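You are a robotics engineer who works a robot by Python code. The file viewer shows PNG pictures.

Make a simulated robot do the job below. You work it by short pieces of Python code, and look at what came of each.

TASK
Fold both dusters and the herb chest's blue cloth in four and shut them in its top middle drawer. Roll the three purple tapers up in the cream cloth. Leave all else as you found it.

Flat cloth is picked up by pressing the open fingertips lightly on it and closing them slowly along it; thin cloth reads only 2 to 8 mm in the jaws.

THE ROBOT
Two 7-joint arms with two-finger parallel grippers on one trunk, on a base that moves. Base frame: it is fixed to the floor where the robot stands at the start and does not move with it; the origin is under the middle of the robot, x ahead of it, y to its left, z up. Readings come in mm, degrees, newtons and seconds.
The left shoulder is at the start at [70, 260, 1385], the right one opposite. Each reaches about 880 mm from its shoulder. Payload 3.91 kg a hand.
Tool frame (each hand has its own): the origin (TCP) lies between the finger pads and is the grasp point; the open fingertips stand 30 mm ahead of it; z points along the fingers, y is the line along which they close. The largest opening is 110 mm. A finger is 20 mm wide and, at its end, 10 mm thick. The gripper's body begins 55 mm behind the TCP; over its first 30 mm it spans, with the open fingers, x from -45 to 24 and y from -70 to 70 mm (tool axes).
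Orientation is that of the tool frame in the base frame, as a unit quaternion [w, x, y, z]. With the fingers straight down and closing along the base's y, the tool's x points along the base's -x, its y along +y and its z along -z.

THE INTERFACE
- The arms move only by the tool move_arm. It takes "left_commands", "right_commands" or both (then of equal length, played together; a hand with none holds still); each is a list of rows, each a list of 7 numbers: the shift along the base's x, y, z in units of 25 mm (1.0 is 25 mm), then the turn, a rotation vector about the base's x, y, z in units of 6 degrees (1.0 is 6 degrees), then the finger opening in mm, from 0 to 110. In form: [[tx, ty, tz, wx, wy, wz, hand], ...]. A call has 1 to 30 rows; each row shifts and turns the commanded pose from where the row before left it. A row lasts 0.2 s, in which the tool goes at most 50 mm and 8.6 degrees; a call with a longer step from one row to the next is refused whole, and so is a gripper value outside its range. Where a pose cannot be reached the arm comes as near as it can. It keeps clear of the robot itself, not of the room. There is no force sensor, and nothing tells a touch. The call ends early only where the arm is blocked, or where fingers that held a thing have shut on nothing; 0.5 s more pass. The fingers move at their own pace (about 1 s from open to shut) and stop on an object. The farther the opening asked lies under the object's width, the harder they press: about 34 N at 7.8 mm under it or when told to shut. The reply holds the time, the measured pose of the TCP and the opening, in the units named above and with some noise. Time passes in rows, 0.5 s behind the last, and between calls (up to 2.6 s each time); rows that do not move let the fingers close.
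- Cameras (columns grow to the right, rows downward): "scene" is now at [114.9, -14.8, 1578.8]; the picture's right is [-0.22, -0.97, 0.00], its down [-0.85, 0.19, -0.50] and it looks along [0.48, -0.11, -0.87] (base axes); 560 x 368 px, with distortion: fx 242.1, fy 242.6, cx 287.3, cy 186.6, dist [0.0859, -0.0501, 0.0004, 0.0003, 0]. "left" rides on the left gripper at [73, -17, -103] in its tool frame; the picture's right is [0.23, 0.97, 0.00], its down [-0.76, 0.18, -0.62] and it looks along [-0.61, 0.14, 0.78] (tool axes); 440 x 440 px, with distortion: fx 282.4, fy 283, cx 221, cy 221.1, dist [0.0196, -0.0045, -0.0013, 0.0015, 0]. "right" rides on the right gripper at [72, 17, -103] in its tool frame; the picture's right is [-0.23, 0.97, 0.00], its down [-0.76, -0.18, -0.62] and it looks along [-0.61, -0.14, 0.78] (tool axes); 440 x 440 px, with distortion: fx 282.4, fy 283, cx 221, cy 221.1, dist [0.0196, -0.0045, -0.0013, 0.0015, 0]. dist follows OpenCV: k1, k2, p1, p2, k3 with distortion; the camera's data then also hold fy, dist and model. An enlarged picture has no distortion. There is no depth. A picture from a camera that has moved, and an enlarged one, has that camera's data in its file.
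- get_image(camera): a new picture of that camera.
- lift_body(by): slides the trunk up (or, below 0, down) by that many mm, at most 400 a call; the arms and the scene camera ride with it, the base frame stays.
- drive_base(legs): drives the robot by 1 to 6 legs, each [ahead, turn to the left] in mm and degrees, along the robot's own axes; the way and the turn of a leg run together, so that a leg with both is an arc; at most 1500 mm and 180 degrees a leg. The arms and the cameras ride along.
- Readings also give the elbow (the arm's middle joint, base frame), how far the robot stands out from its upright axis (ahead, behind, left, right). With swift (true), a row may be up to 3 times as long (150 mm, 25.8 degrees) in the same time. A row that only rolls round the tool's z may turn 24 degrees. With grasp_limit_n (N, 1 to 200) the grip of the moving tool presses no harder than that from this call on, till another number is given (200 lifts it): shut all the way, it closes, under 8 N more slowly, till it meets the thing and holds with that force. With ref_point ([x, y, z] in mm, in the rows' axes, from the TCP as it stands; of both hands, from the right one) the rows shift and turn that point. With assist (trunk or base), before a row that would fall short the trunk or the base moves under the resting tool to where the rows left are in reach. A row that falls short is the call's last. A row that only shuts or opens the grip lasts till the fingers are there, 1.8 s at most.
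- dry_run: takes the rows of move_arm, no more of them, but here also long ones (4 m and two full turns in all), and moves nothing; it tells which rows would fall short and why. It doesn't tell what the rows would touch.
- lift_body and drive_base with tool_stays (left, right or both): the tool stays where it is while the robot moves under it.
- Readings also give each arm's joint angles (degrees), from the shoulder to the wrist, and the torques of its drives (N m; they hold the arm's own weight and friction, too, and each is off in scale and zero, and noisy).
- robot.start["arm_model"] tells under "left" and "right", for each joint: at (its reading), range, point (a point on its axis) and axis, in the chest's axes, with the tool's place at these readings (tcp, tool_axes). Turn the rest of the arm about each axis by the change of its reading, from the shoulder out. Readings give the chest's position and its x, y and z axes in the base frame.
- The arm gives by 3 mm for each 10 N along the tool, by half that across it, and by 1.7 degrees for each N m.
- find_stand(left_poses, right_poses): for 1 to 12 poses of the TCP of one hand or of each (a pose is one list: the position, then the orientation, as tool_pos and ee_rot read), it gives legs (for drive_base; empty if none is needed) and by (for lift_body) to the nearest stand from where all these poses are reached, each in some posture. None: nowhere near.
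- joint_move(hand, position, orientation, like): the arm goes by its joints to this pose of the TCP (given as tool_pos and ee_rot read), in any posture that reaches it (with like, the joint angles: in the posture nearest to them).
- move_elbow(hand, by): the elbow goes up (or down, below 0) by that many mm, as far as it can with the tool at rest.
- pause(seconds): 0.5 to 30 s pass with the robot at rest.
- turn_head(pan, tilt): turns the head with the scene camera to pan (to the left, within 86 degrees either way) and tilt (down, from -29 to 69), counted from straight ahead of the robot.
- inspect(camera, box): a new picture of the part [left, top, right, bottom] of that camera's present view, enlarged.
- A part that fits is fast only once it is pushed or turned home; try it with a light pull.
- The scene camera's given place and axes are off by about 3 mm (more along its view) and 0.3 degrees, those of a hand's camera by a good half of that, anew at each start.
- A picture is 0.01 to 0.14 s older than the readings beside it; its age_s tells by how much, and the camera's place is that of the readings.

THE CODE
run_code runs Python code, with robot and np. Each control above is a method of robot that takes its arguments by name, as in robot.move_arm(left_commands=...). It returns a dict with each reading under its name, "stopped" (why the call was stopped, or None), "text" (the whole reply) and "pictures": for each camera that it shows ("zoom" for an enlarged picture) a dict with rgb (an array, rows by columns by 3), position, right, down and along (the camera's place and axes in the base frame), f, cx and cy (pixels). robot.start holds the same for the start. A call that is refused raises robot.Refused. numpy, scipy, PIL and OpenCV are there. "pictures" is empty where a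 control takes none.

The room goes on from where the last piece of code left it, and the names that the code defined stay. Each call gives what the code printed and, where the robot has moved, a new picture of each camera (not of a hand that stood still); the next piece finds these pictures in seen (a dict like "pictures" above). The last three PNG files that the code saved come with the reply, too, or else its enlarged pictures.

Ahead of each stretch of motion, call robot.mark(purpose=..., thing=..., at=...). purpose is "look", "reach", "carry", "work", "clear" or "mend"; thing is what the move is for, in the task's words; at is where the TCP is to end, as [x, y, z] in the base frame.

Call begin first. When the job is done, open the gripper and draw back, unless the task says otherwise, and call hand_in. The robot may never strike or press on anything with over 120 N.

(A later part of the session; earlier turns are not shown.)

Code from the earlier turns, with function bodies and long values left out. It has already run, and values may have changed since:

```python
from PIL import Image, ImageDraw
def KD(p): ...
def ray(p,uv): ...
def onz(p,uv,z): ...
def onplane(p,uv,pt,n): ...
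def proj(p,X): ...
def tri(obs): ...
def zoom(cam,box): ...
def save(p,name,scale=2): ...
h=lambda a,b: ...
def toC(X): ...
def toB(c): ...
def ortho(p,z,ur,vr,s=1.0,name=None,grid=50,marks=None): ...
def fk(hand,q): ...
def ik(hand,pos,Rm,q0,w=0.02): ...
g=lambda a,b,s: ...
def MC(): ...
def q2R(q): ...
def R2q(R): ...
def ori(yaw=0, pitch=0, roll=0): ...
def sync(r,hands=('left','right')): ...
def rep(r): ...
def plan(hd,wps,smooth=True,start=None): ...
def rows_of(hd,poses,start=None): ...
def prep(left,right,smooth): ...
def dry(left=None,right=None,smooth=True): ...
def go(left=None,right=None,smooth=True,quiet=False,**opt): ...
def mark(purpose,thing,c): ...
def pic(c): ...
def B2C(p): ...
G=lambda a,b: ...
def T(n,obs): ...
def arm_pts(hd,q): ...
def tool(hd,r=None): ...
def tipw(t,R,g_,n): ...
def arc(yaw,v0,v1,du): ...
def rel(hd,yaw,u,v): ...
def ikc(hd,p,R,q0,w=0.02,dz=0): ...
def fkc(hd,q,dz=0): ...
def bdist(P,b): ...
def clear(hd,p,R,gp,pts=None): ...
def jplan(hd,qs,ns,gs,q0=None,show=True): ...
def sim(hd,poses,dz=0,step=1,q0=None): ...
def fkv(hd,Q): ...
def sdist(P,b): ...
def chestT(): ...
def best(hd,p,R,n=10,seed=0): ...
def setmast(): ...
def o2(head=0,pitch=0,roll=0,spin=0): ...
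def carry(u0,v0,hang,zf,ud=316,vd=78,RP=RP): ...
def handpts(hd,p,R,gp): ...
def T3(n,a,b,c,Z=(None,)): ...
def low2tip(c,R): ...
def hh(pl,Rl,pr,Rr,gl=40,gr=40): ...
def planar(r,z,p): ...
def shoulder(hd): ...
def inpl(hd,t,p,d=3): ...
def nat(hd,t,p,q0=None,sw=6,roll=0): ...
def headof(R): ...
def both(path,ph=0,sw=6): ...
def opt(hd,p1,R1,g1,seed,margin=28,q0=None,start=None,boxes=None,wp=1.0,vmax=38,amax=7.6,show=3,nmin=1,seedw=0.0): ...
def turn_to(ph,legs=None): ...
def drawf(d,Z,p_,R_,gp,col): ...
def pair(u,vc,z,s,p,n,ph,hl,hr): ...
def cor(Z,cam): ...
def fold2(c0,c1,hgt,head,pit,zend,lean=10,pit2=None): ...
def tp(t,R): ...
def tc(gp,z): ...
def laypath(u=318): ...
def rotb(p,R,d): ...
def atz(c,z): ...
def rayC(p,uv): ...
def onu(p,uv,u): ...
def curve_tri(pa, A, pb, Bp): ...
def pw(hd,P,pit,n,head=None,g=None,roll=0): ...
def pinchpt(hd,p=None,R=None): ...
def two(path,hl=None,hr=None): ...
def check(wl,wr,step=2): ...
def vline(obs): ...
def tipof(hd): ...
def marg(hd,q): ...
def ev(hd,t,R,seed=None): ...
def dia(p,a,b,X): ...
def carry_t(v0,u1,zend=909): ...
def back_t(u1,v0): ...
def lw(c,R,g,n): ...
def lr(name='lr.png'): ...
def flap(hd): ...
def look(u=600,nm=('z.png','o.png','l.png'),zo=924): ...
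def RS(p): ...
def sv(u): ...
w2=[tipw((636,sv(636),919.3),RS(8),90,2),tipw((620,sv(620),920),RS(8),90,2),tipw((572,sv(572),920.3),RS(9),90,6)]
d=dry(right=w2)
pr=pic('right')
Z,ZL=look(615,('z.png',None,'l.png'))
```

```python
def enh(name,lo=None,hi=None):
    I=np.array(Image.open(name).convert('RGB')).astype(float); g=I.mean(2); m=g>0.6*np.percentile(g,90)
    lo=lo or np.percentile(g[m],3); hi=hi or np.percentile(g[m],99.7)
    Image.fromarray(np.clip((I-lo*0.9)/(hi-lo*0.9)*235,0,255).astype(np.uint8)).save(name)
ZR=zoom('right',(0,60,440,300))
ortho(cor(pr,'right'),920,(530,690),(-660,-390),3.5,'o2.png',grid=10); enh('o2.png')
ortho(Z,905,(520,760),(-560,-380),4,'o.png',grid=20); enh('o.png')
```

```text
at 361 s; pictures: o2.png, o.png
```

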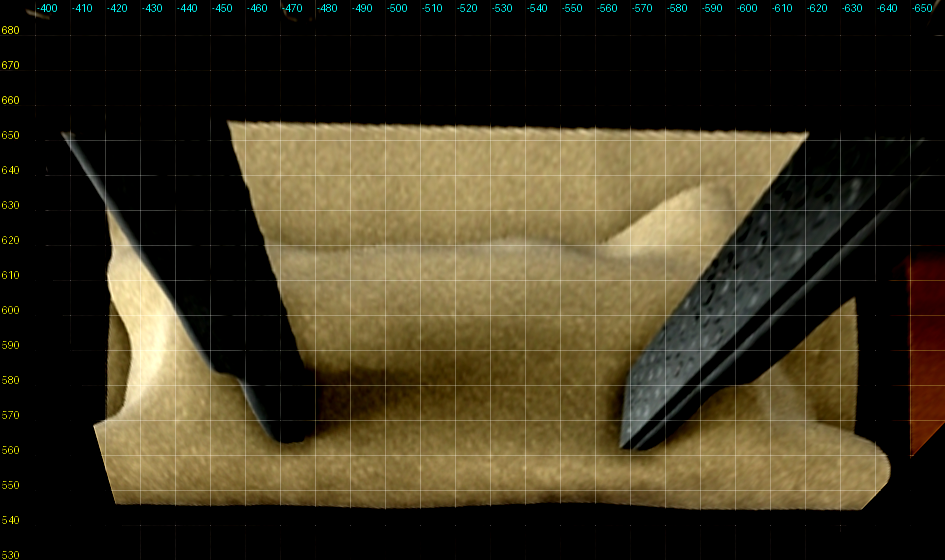

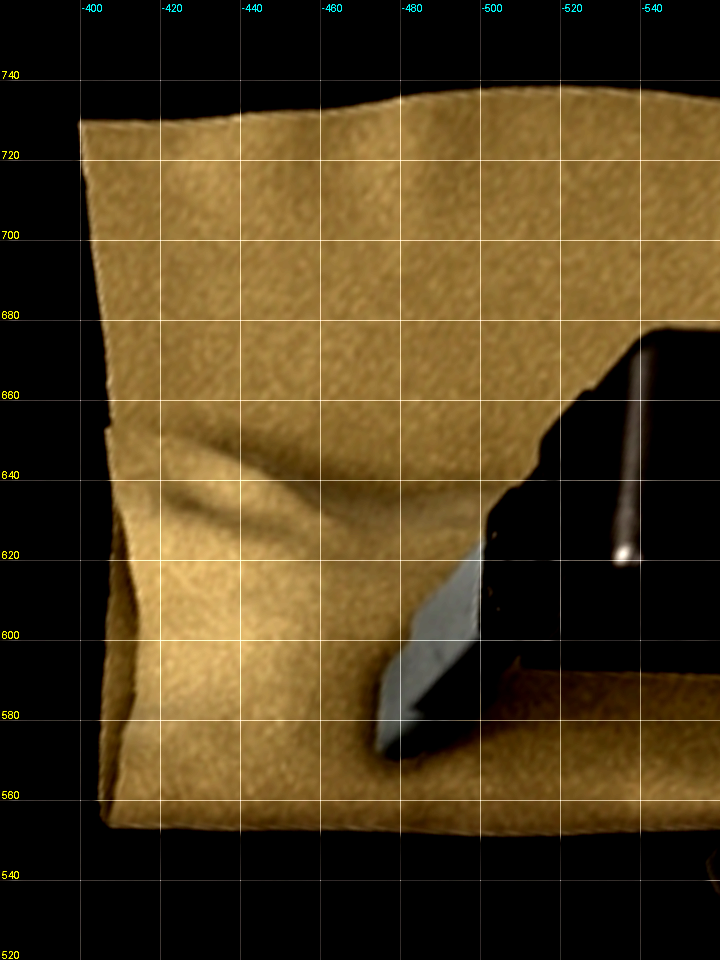

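```python
w2=[tipw((545,sv(545),920),RS(9.5),90,4),tipw((531,sv(531),919.2),RS(10.5),90,3)]
d=dry(right=w2); assert 'every' in d['text']
mark('mend','folded hem of the cream cloth',w2[-1][0])
r=go(right=w2)
pr=pic('right'); save(pr['rgb'][::-1,::-1],'r.png',2)
Z,ZL=look(595,(None,None,'l.png'))
ortho(Z,905,(500,760),(-560,-380),3.6,'o.png',grid=20); enh('o.png')
```

```text
right_commands 7 max step 7.7 mm 0.3 deg
every row is in reach
t 363.0 stopped None base [-16.1, -174.5, -29.1] chest z 1430.1
left [ 577.9 -109.2  976.5] err [0.1 0.  0.2] rot err 0.0 gap 69.8 elbow [ 231.8   27.8 1061. ]
    q [7.6, -6.9, 15.8, 101.7, -70.3, -64.1, 20.0] tau [10.35, -2.17, -1.51, 7.07, 0.38, 0.55, -0.06]
right [ 525.6 -519.8  948.3] err [ 0.   0.  -0.4] rot err 0.2 gap 89.6 elbow [ 202.9 -439.7 1075. ]
    q [15.9, -3.8, 12.3, 91.8, -27.3, -97.6, 6.6] tau [15.02, -0.71, -1.02, 7.03, -0.05, 0.23, -0.09]
at 363 s; pictures: scene, right, r.png, l.png, o.png
```

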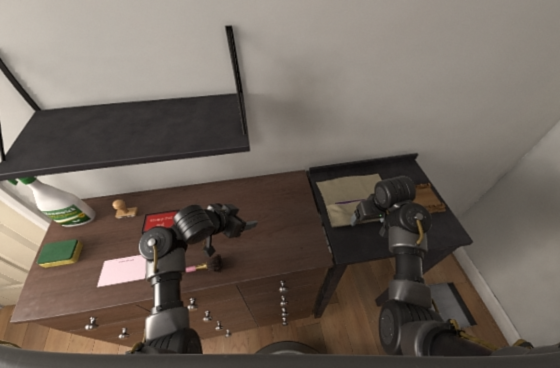

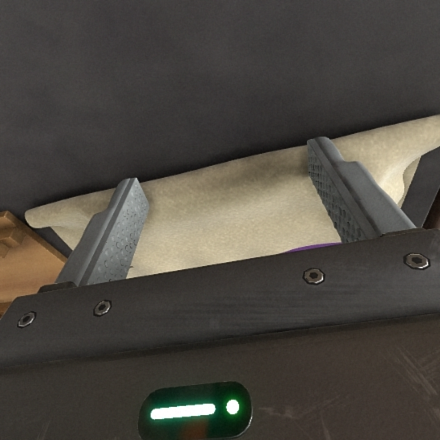

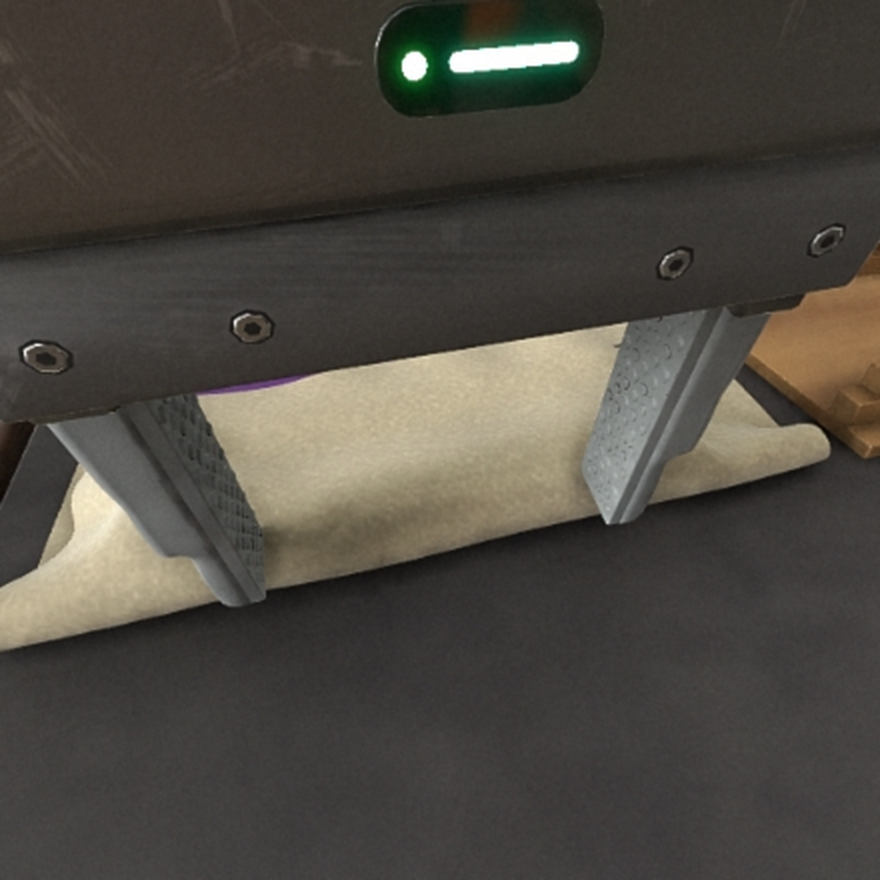

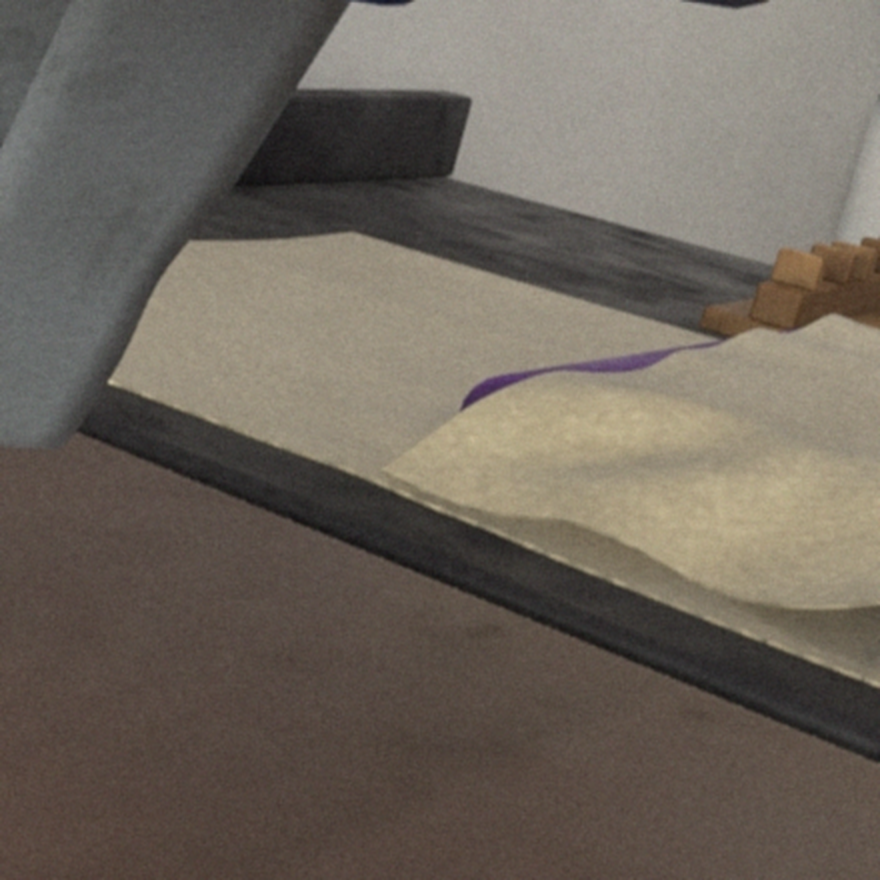

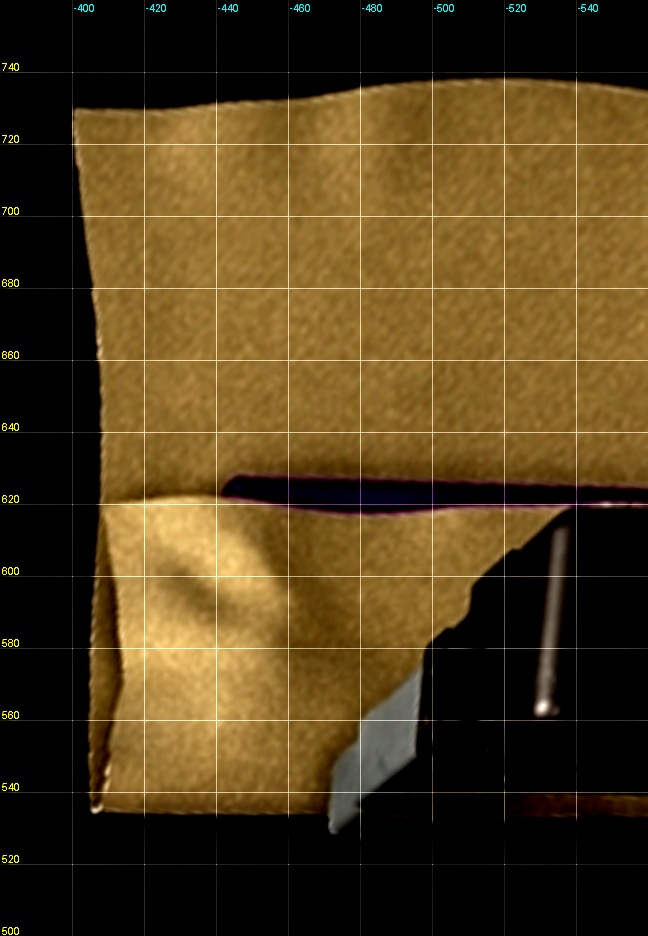

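```python
w=[tipw((535,sv(535),931),RS(11),90,2),tipw((565,sv(565),936),RS(9),90,2),tipw((598,sv(598),931),RS(6),90,3)]
sim('right',plan('right',w),step=2); d=dry(right=w); assert 'every' in d['text']
mark('mend','edge of the cream cloth on the far taper',w[-1][0])
r=go(right=w)
pr=pic('right'); save(pr['rgb'][::-1,::-1],'r.png',2)
ortho(cor(pr,'right'),922.5,(540,680),(-660,-390),3.5,'o2.png',grid=10)
Z,ZL=look(595,(None,None,'l.png'))
```

```text
1 [ 526.6 -519.8  955.6] q [ 16.2  -4.4  13.   92.8 -27.4 -98.6   6. ] e0 elb [ 205.7 -436.4 1075.8] roll 0
3 [ 542.3 -520.2  963.9] q [ 19.1  -4.   12.2  90.1 -26.9 -99.6   6.5] e0 elb [ 222.7 -441.4 1082.9] roll 0
5 [ 573.2 -520.8  965.3] q [ 24.5  -2.4   9.4  81.7 -25.5 -98.8   8.2] e0 elb [ 253.2 -456.1 1098.7] roll 0
7 [ 594.9 -521.3  960.8] q [ 28.8  -1.2   7.1  73.8 -24.2 -97.1   9.2] e0 elb [ 276.  -467.3 1113.3] roll 0
right_commands 7 max step 18.1 mm 1.0 deg
every row is in reach
t 364.9 stopped None base [-16.1, -174.5, -29.1] chest z 1430.1
left [ 577.9 -109.2  976.4] err [0.1 0.  0.1] rot err 0.0 gap 69.8 elbow [ 231.8   27.8 1061. ]
    q [7.6, -6.9, 15.8, 101.7, -70.3, -64.1, 20.0] tau [10.97, -2.14, -1.33, 6.86, 0.24, 0.54, -0.01]
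right [ 594.6 -521.6  960.6] err [-0.3 -0.3 -0.2] rot err 0.2 gap 89.6 elbow [ 276.  -467.2 1113. ]
    q [28.7, -1.2, 7.2, 73.9, -23.9, -97.1, 9.0] tau [19.19, 0.21, -0.93, 6.92, 0.04, 0.28, 0.02]
at 365 s; pictures: scene, right, r.png, o2.png, l.png
```

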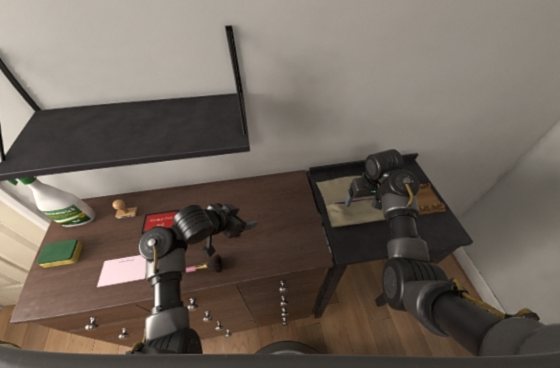

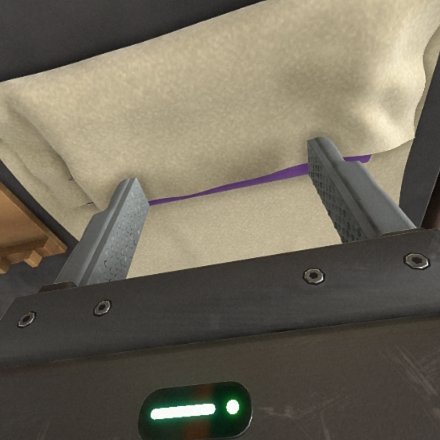

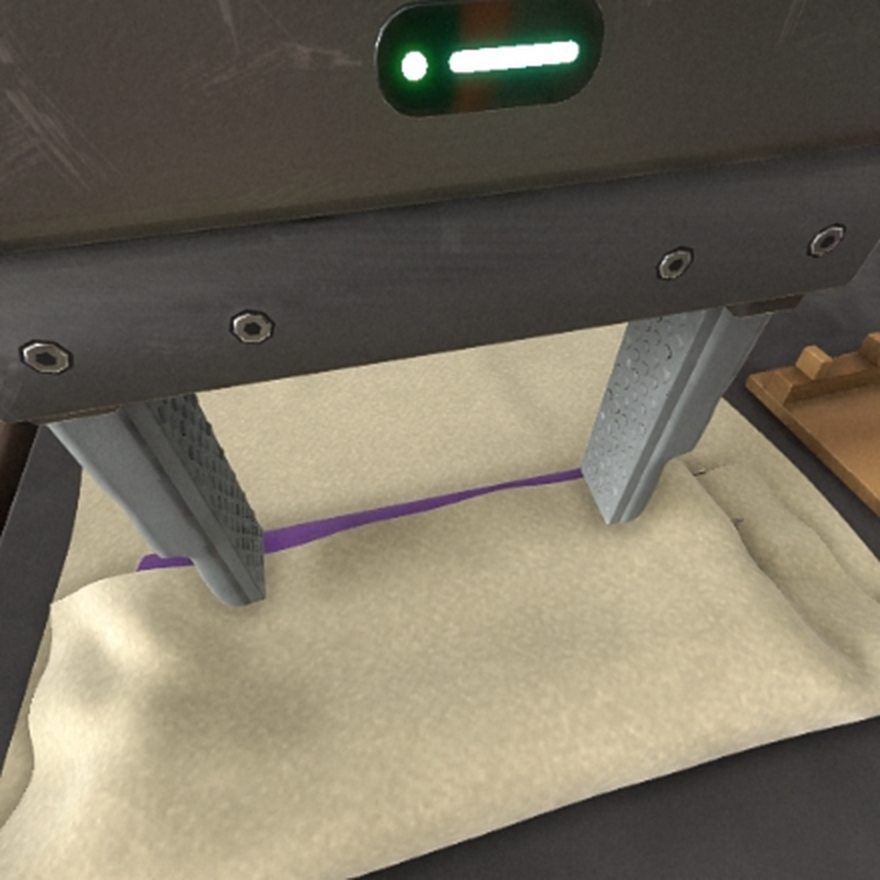

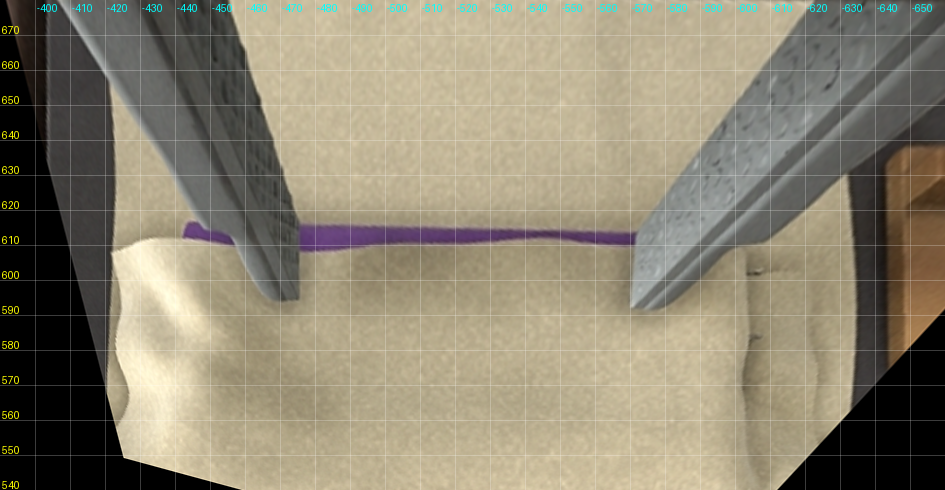

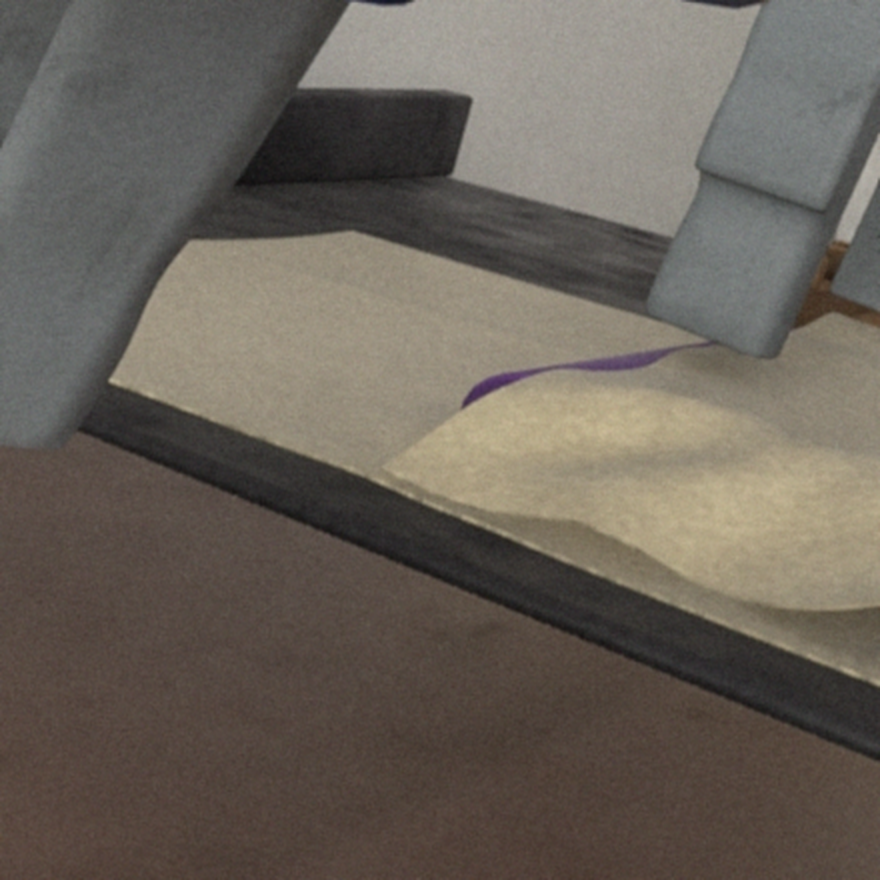

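```python
ZR=zoom('right',(0,70,150,240)); save(ZR['rgb'][::-1,::-1],'r.png',1.8)
ZR2=zoom('right',(250,0,440,200)); save(ZR2['rgb'][::-1,::-1],'r2.png',1.8)
ortho(cor(ZR,'right'),912.6,(520,660),(-670,-560),6,'o2.png',grid=10)
```

```text
at 365 s; pictures: r.png, r2.png, o2.png
```

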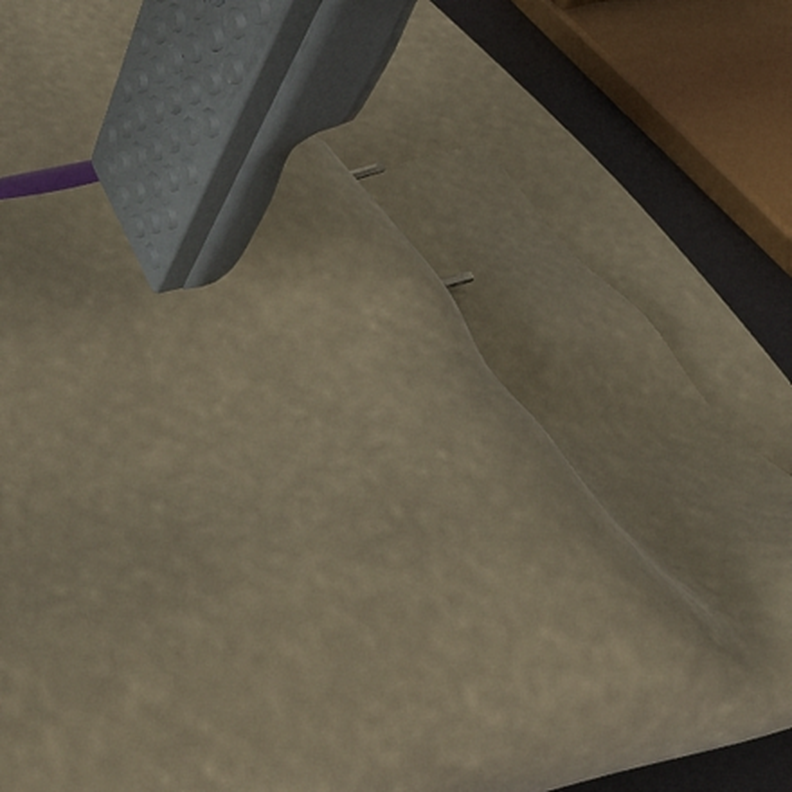

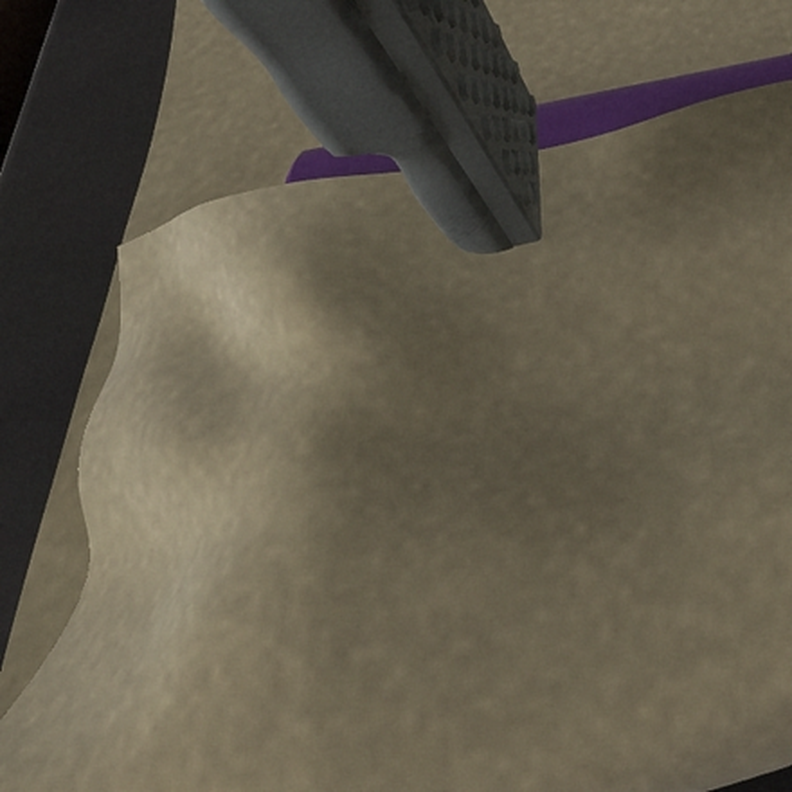

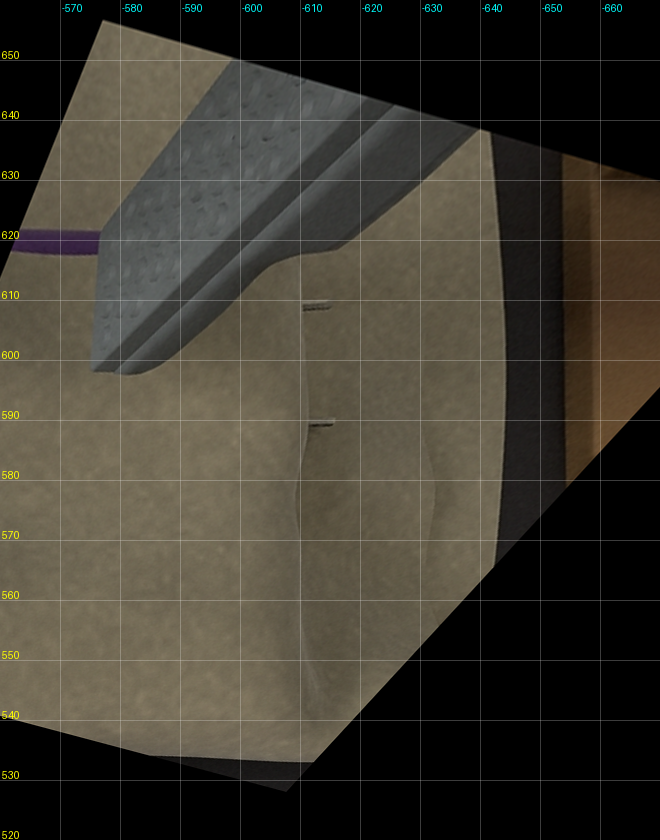

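```python
Rq=RS(4); tq=np.array([591,-523,921.2])
w=[tipw(tq+[2,0,7],Rq,26,4),tipw(tq+[0,0,3],Rq,26,1),tipw(tq,Rq,26,1)]
w3=[tipw(tq+[3,0,9],Rq,0,2),tipw(tq+[54,-1,9],RS(6),0,8)]
sim('right',plan('right',w+w3),step=3); d=dry(right=w+w3); assert 'every' in d['text']
mark('mend','flap of the cream cloth',w[-1][0])
r=go(right=w)
pr=pic('right'); save(pr['rgb'][::-1,::-1],'r.png',2)
```

```text
1 [ 594.4 -522.   960.7] q [ 29.   -1.1   7.   73.5 -23.9 -97.5   9. ] e0 elb [ 277.  -467.8 1114. ] roll 0
4 [ 590.9 -523.   958.1] q [ 29.2  -1.1   7.1  72.7 -23.9 -98.4   8.8] e0 elb [ 278.2 -468.5 1114.8] roll 0
7 [ 589.9 -523.   955.6] q [ 29.   -1.    7.   72.6 -23.9 -98.1   8.9] e0 elb [ 276.9 -468.8 1114. ] roll 0
10 [ 598.4 -523.   960.1] q [ 30.2  -0.9   6.7  71.3 -23.6 -97.5   9. ] e0 elb [ 283.4 -470.4 1118.5] roll 0
13 [ 615.8 -523.4  960.1] q [ 32.7  -0.2   5.2  66.9 -22.8 -94.7   9.4] e0 elb [ 296.2 -476.2 1128.5] roll 8
16 [ 641.9 -523.9  960. ] q [ 37.1   0.6   2.8  59.  -21.2 -90.2   9.7] e0 elb [ 317.4 -484.  1146.9] side 27
right_commands 16 max step 9.6 mm 0.5 deg
every row is in reach
t 366.4 stopped None base [-16.1, -174.5, -29.1] chest z 1430.1
left [ 577.9 -109.2  976.4] err [0.1 0.  0.1] rot err 0.0 gap 69.8 elbow [ 231.8   27.8 1061. ]
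    q [7.6, -6.9, 15.8, 101.7, -70.3, -64.1, 20.0] tau [10.46, -2.2, -1.43, 7.01, 0.37, 0.54, -0.04]
right [ 588.8 -522.8  951.3] err [-0.1  0.2  0.2] rot err 0.3 gap 25.7 elbow [ 275.7 -469.4 1113. ]
    q [28.7, -0.8, 6.7, 72.3, -23.6, -97.5, 9.1] tau [18.44, 0.01, -0.85, 6.71, 0.01, 0.19, -0.02]
at 366 s; pictures: scene, right, r.png
```

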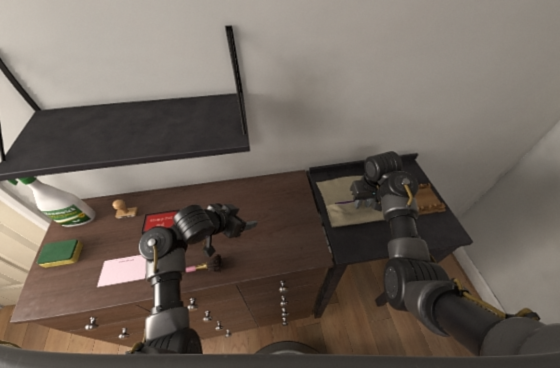

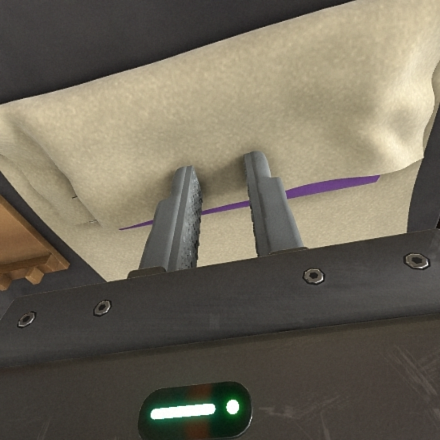

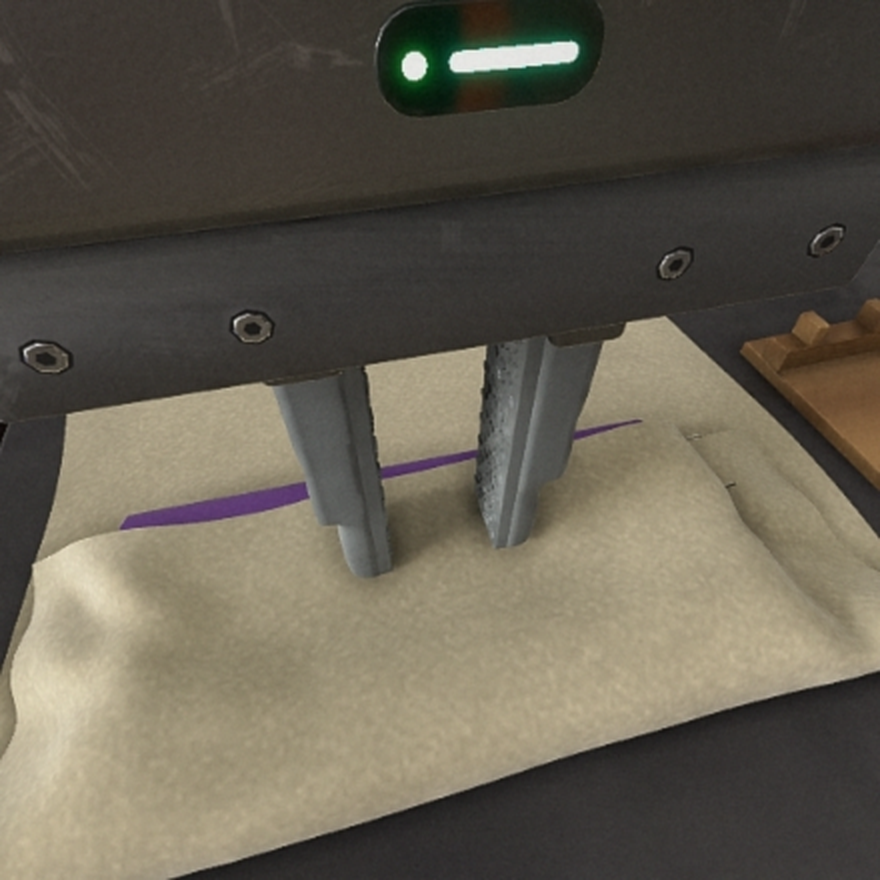

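```python
tq=np.array([591,-523,919.3])
r=go(right=[tipw(tq,Rq,25.7,1),tipw(tq,Rq,0,5),tipw(tq,Rq,0,1)],smooth=False)
pr=pic('right'); save(pr['rgb'][::-1,::-1],'r.png',2)
Z,ZL=look(595,('z.png',None,'l.png'))
```

```text
t 368.7 stopped None base [-16.1, -174.5, -29.1] chest z 1430.1
left [ 577.6 -109.   976.5] err [-0.2  0.3  0.2] rot err 0.0 gap 69.8 elbow [ 231.8   27.8 1061. ]
    q [7.6, -6.9, 15.8, 101.7, -70.3, -64.0, 20.0] tau [10.61, -2.28, -1.39, 7.02, 0.32, 0.55, -0.03]
right [ 589.4 -523.2  951.2] err [ 0.5 -0.2  2. ] rot err 0.2 gap 0.0 elbow [ 276.  -470.4 1114. ]
    q [28.9, -0.8, 6.8, 71.9, -23.6, -97.3, 9.0] tau [16.64, -0.08, -0.75, 5.5, -0.06, 0.16, 0.0]
at 369 s; pictures: scene, right, r.png, z.png, l.png
```

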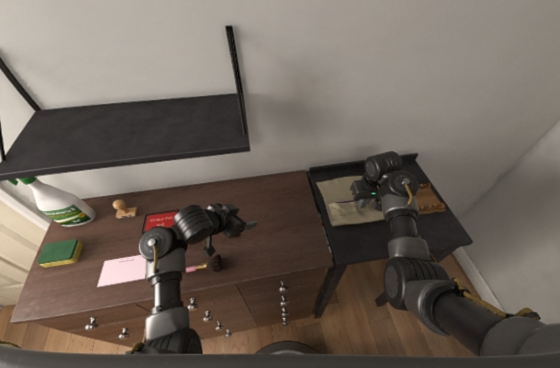

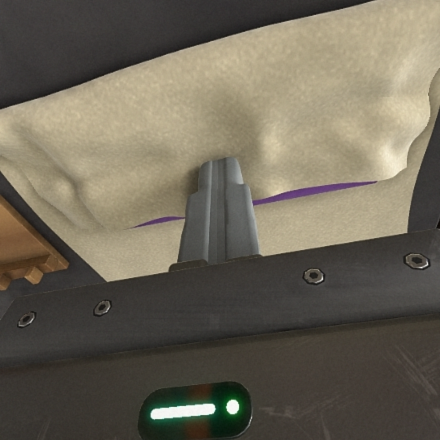

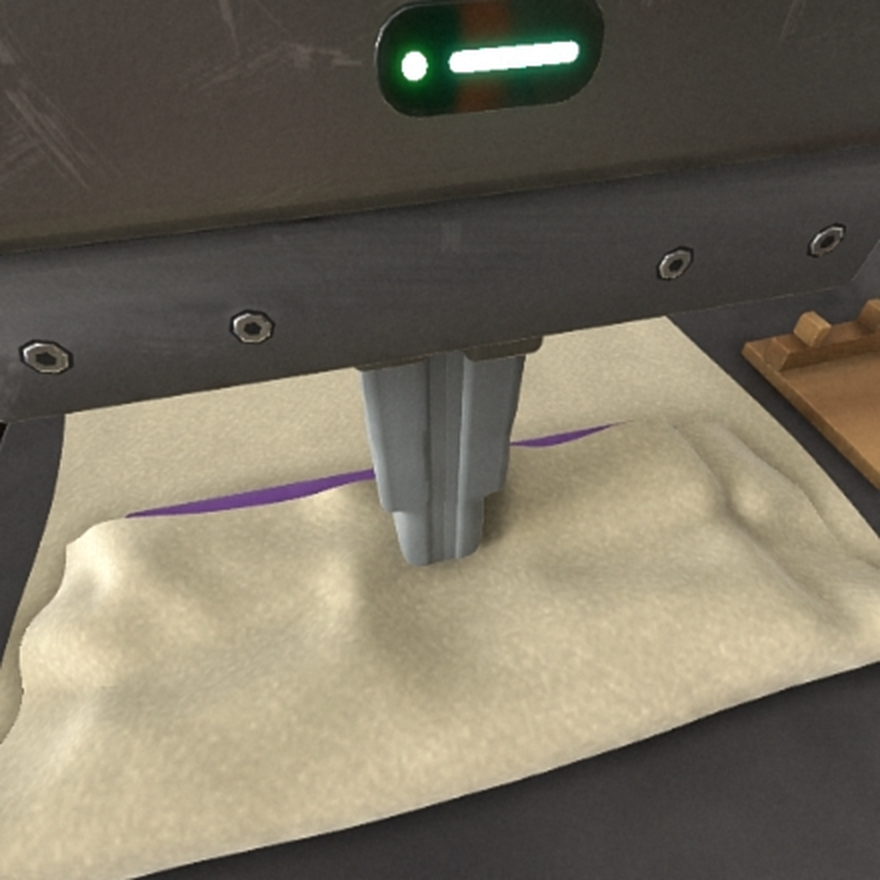

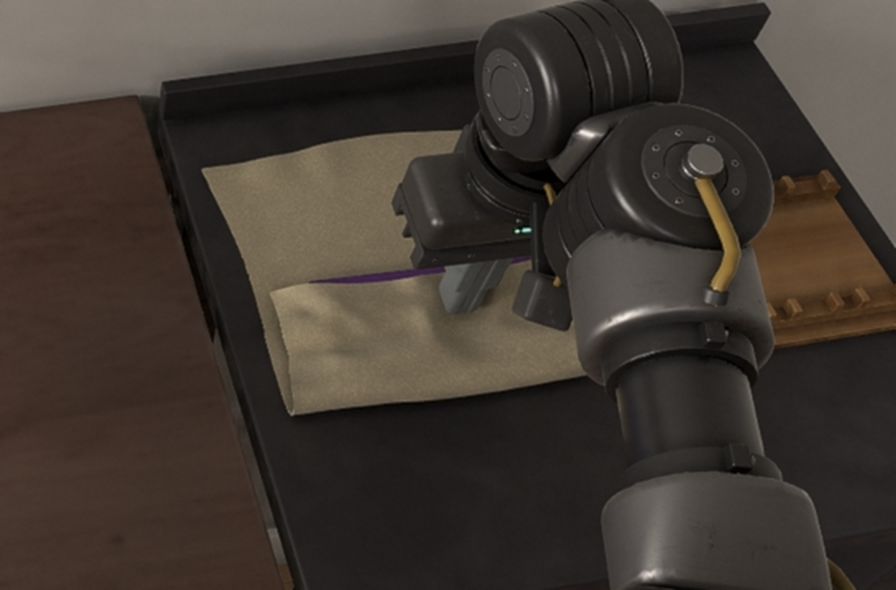

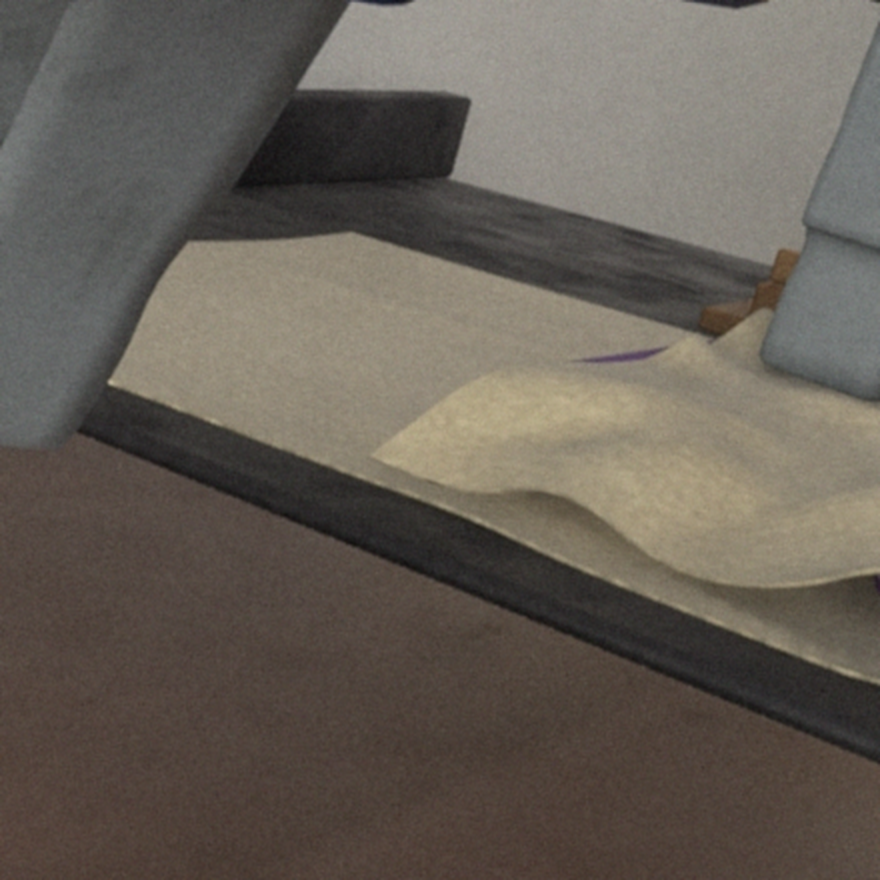

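```python
Rq=RS(3); tq=np.array([600.5,-523,918.2])
w=[tipw((592,-523,928),Rq,0,1),tipw((599,-523,930),Rq,40,3),tipw(tq+[0,0,8],Rq,40,1),tipw(tq,Rq,40,2)]
d=dry(right=w,smooth=False); assert 'every' in d['text']
mark('mend','flap of the cream cloth',w[-1][0])
r=go(right=w,smooth=False)
pr=pic('right'); save(pr['rgb'][::-1,::-1],'r.png',2)
```

```text
right_commands 7 max step 8.9 mm 1.0 deg
every row is in reach
t 370.6 stopped None base [-16.1, -174.5, -29.1] chest z 1430.2
left [ 577.4 -108.9  976.6] err [-0.4  0.4  0.3] rot err 0.1 gap 69.8 elbow [ 231.8   27.8 1061. ]
    q [7.6, -6.9, 15.8, 101.7, -70.2, -64.0, 19.9] tau [10.26, -1.87, -1.43, 6.99, 0.36, 0.54, -0.02]
right [ 599.6 -523.7  951.7] err [ 0.6 -0.7  3.5] rot err 0.2 gap 40.3 elbow [ 287.8 -473.7 1122. ]
    q [31.2, -0.4, 5.9, 68.0, -22.8, -96.6, 9.0] tau [15.7, -0.4, -0.26, 4.99, -0.13, 0.05, -0.08]
at 371 s; pictures: scene, right, r.png
```

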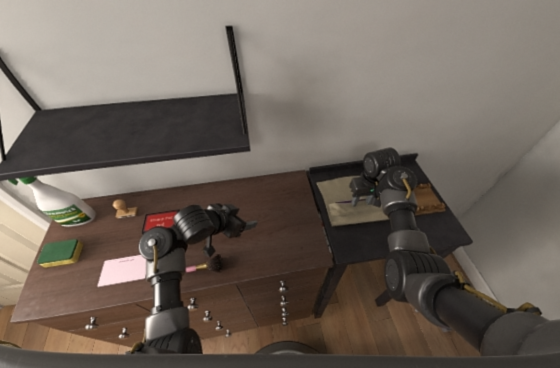

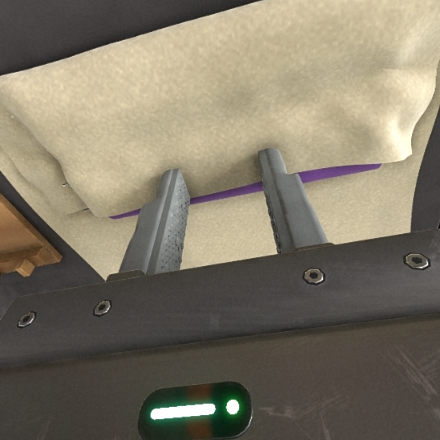

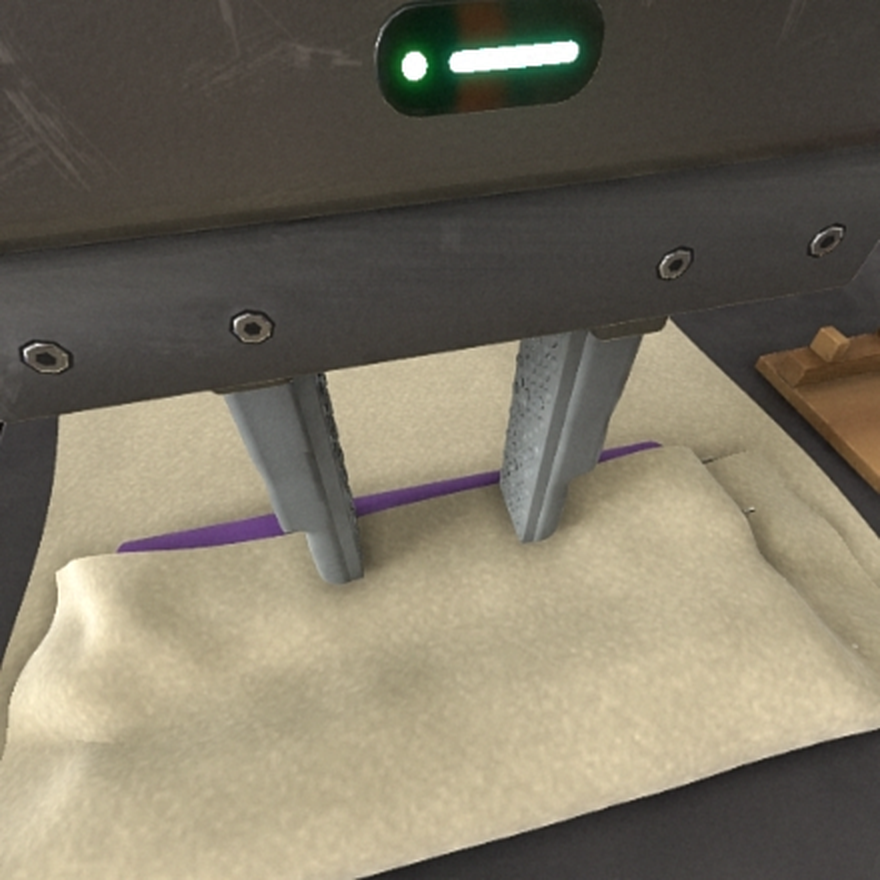

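```python
tq=np.array([600.5,-523,919.8])
r=go(right=[tipw(tq,Rq,38,1),tipw(tq,Rq,15,6)],smooth=False)
pr=pic('right'); save(pr['rgb'][::-1,::-1],'r.png',2)
Z,ZL=look(595,(None,None,'l.png'))
```

```text
t 373.1 stopped None base [-16.1, -174.5, -29.1] chest z 1430.1
left [ 577.5 -108.9  976.6] err [-0.2  0.3  0.3] rot err 0.0 gap 69.8 elbow [ 231.8   27.8 1061. ]
    q [7.6, -6.9, 15.8, 101.7, -70.3, -64.0, 20.0] tau [10.59, -2.13, -1.46, 7.04, 0.32, 0.55, -0.02]
right [ 598.9 -523.3  951.8] err [-0.  -0.4  2. ] rot err 0.2 gap 13.9 elbow [ 287.8 -473.7 1122. ]
    q [31.0, -0.4, 5.9, 68.3, -22.8, -96.9, 9.1] tau [16.78, 0.36, -0.87, 5.83, 0.02, 0.18, 0.0]
at 373 s; pictures: scene, right, r.png, l.png
```

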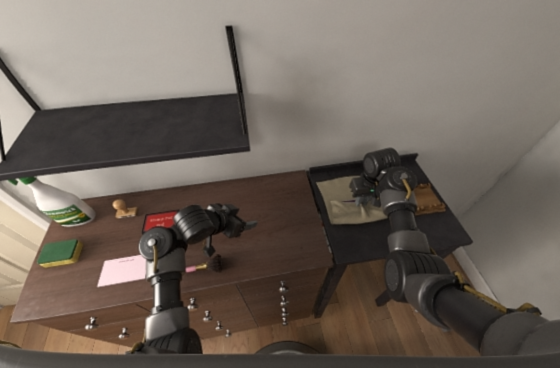

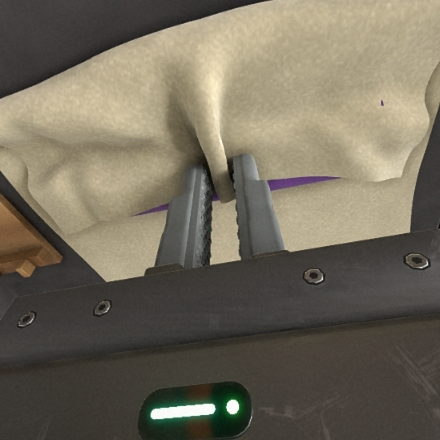

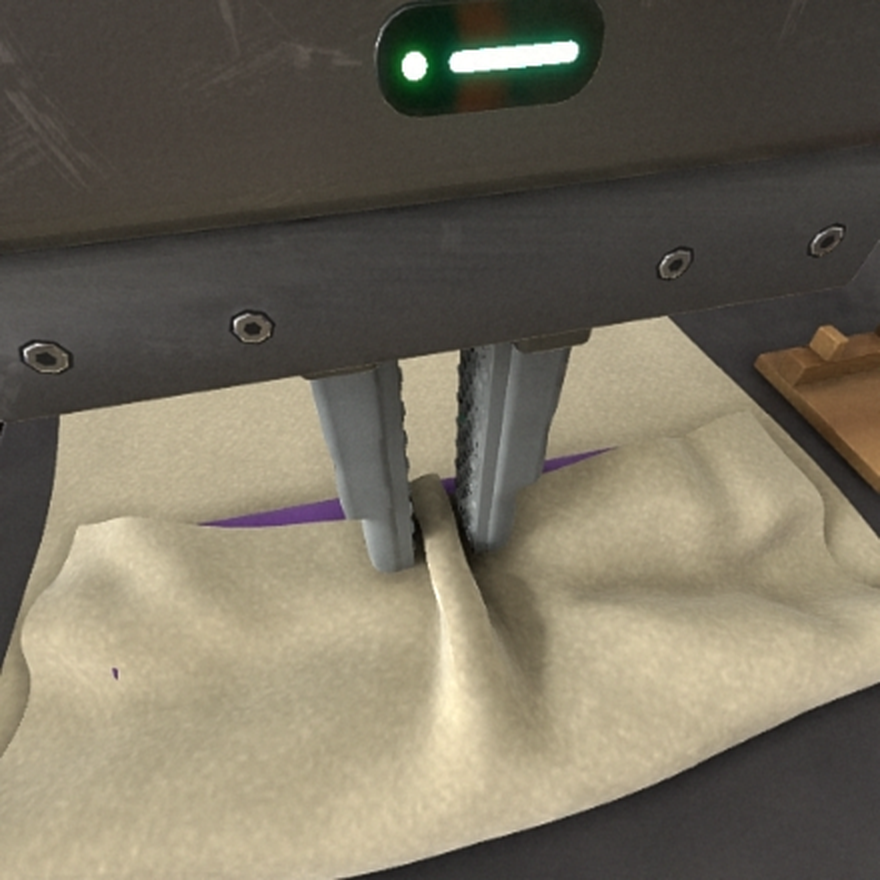

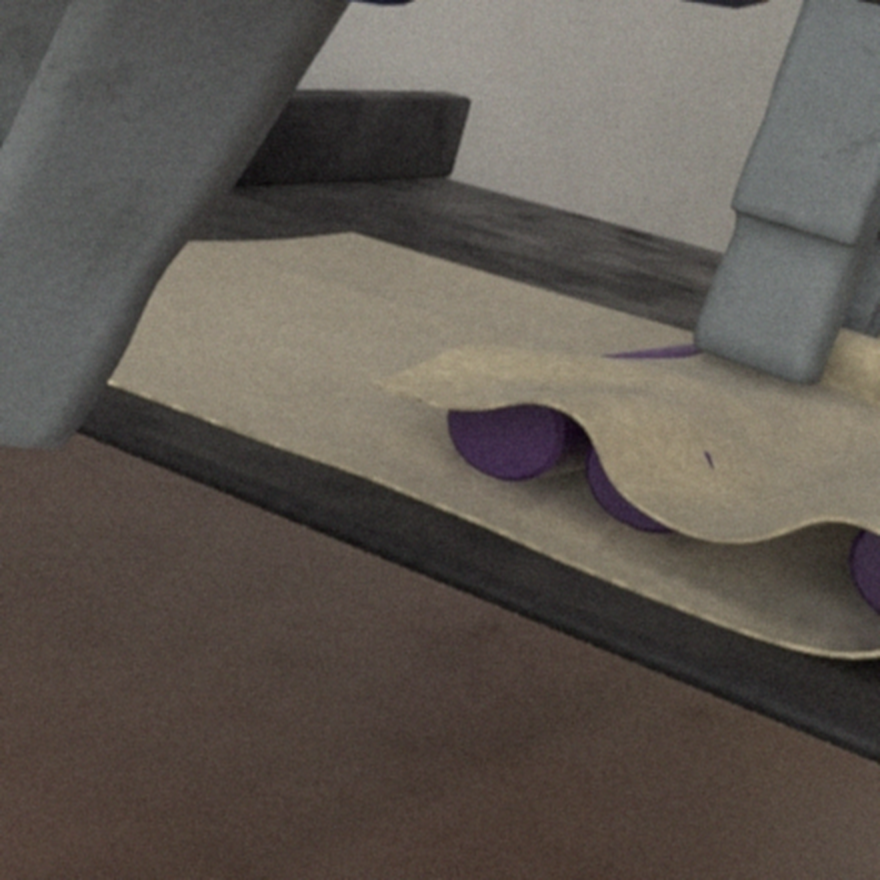

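```python
r=go(right=[tipw(tq,Rq,0,3)],smooth=False)
if r['right_finger_gap']>0.8:
    w=[tipw((603,-523,929),Rq,0,2),tipw((615,-523.3,931),RS(3),0,2),tipw((644,-524,931),RS(4),0,6)]
    d=dry(right=w); assert 'every' in d['text']
    mark('mend','flap of the cream cloth, pulled tight',w[-1][0])
    r=go(right=w)
pr=pic('right'); save(pr['rgb'][::-1,::-1],'r.png',2)
Z,ZL=look(605,('z.png',None,'l.png'))
```

```text
t 383.7 stopped None base [-16.1, -174.5, -29.1] chest z 1430.1
left [ 577.6 -108.9  976.6] err [-0.1  0.4  0.3] rot err 0.0 gap 69.8 elbow [ 231.8   27.8 1061. ]
    q [7.6, -6.9, 15.8, 101.7, -70.3, -64.0, 20.0] tau [10.55, -2.16, -1.46, 6.96, 0.32, 0.54, -0.02]
right [ 599.1 -523.2  951.8] err [ 0.2 -0.2  2. ] rot err 0.4 gap 8.7 elbow [ 286.5 -473.1 1121. ]
    q [30.9, -0.4, 5.8, 68.6, -22.7, -96.7, 9.2] tau [17.1, 0.02, -0.68, 5.5, -0.04, 0.13, -0.04]
right_commands 10 max step 6.9 mm 0.2 deg
every row is in reach
t 386.1 stopped None base [-16.1, -174.5, -29.1] chest z 1430.1
left [ 578.  -109.2  976.3] err [0.2 0.1 0. ] rot err 0.0 gap 69.8 elbow [ 231.8   27.8 1061. ]
    q [7.6, -6.9, 15.8, 101.7, -70.3, -64.1, 20.0] tau [10.72, -2.1, -1.38, 6.94, 0.27, 0.55, -0.01]
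right [ 641.8 -524.4  961. ] err [-0.1 -0.5  0.1] rot err 0.4 gap 8.7 elbow [ 323.4 -484.7 1152. ]
    q [38.3, 0.5, 2.5, 57.2, -20.4, -91.6, 9.5] tau [21.56, 0.21, -0.04, 7.04, -0.14, 0.2, -0.06]
at 386 s; pictures: scene, right, r.png, z.png, l.png
```

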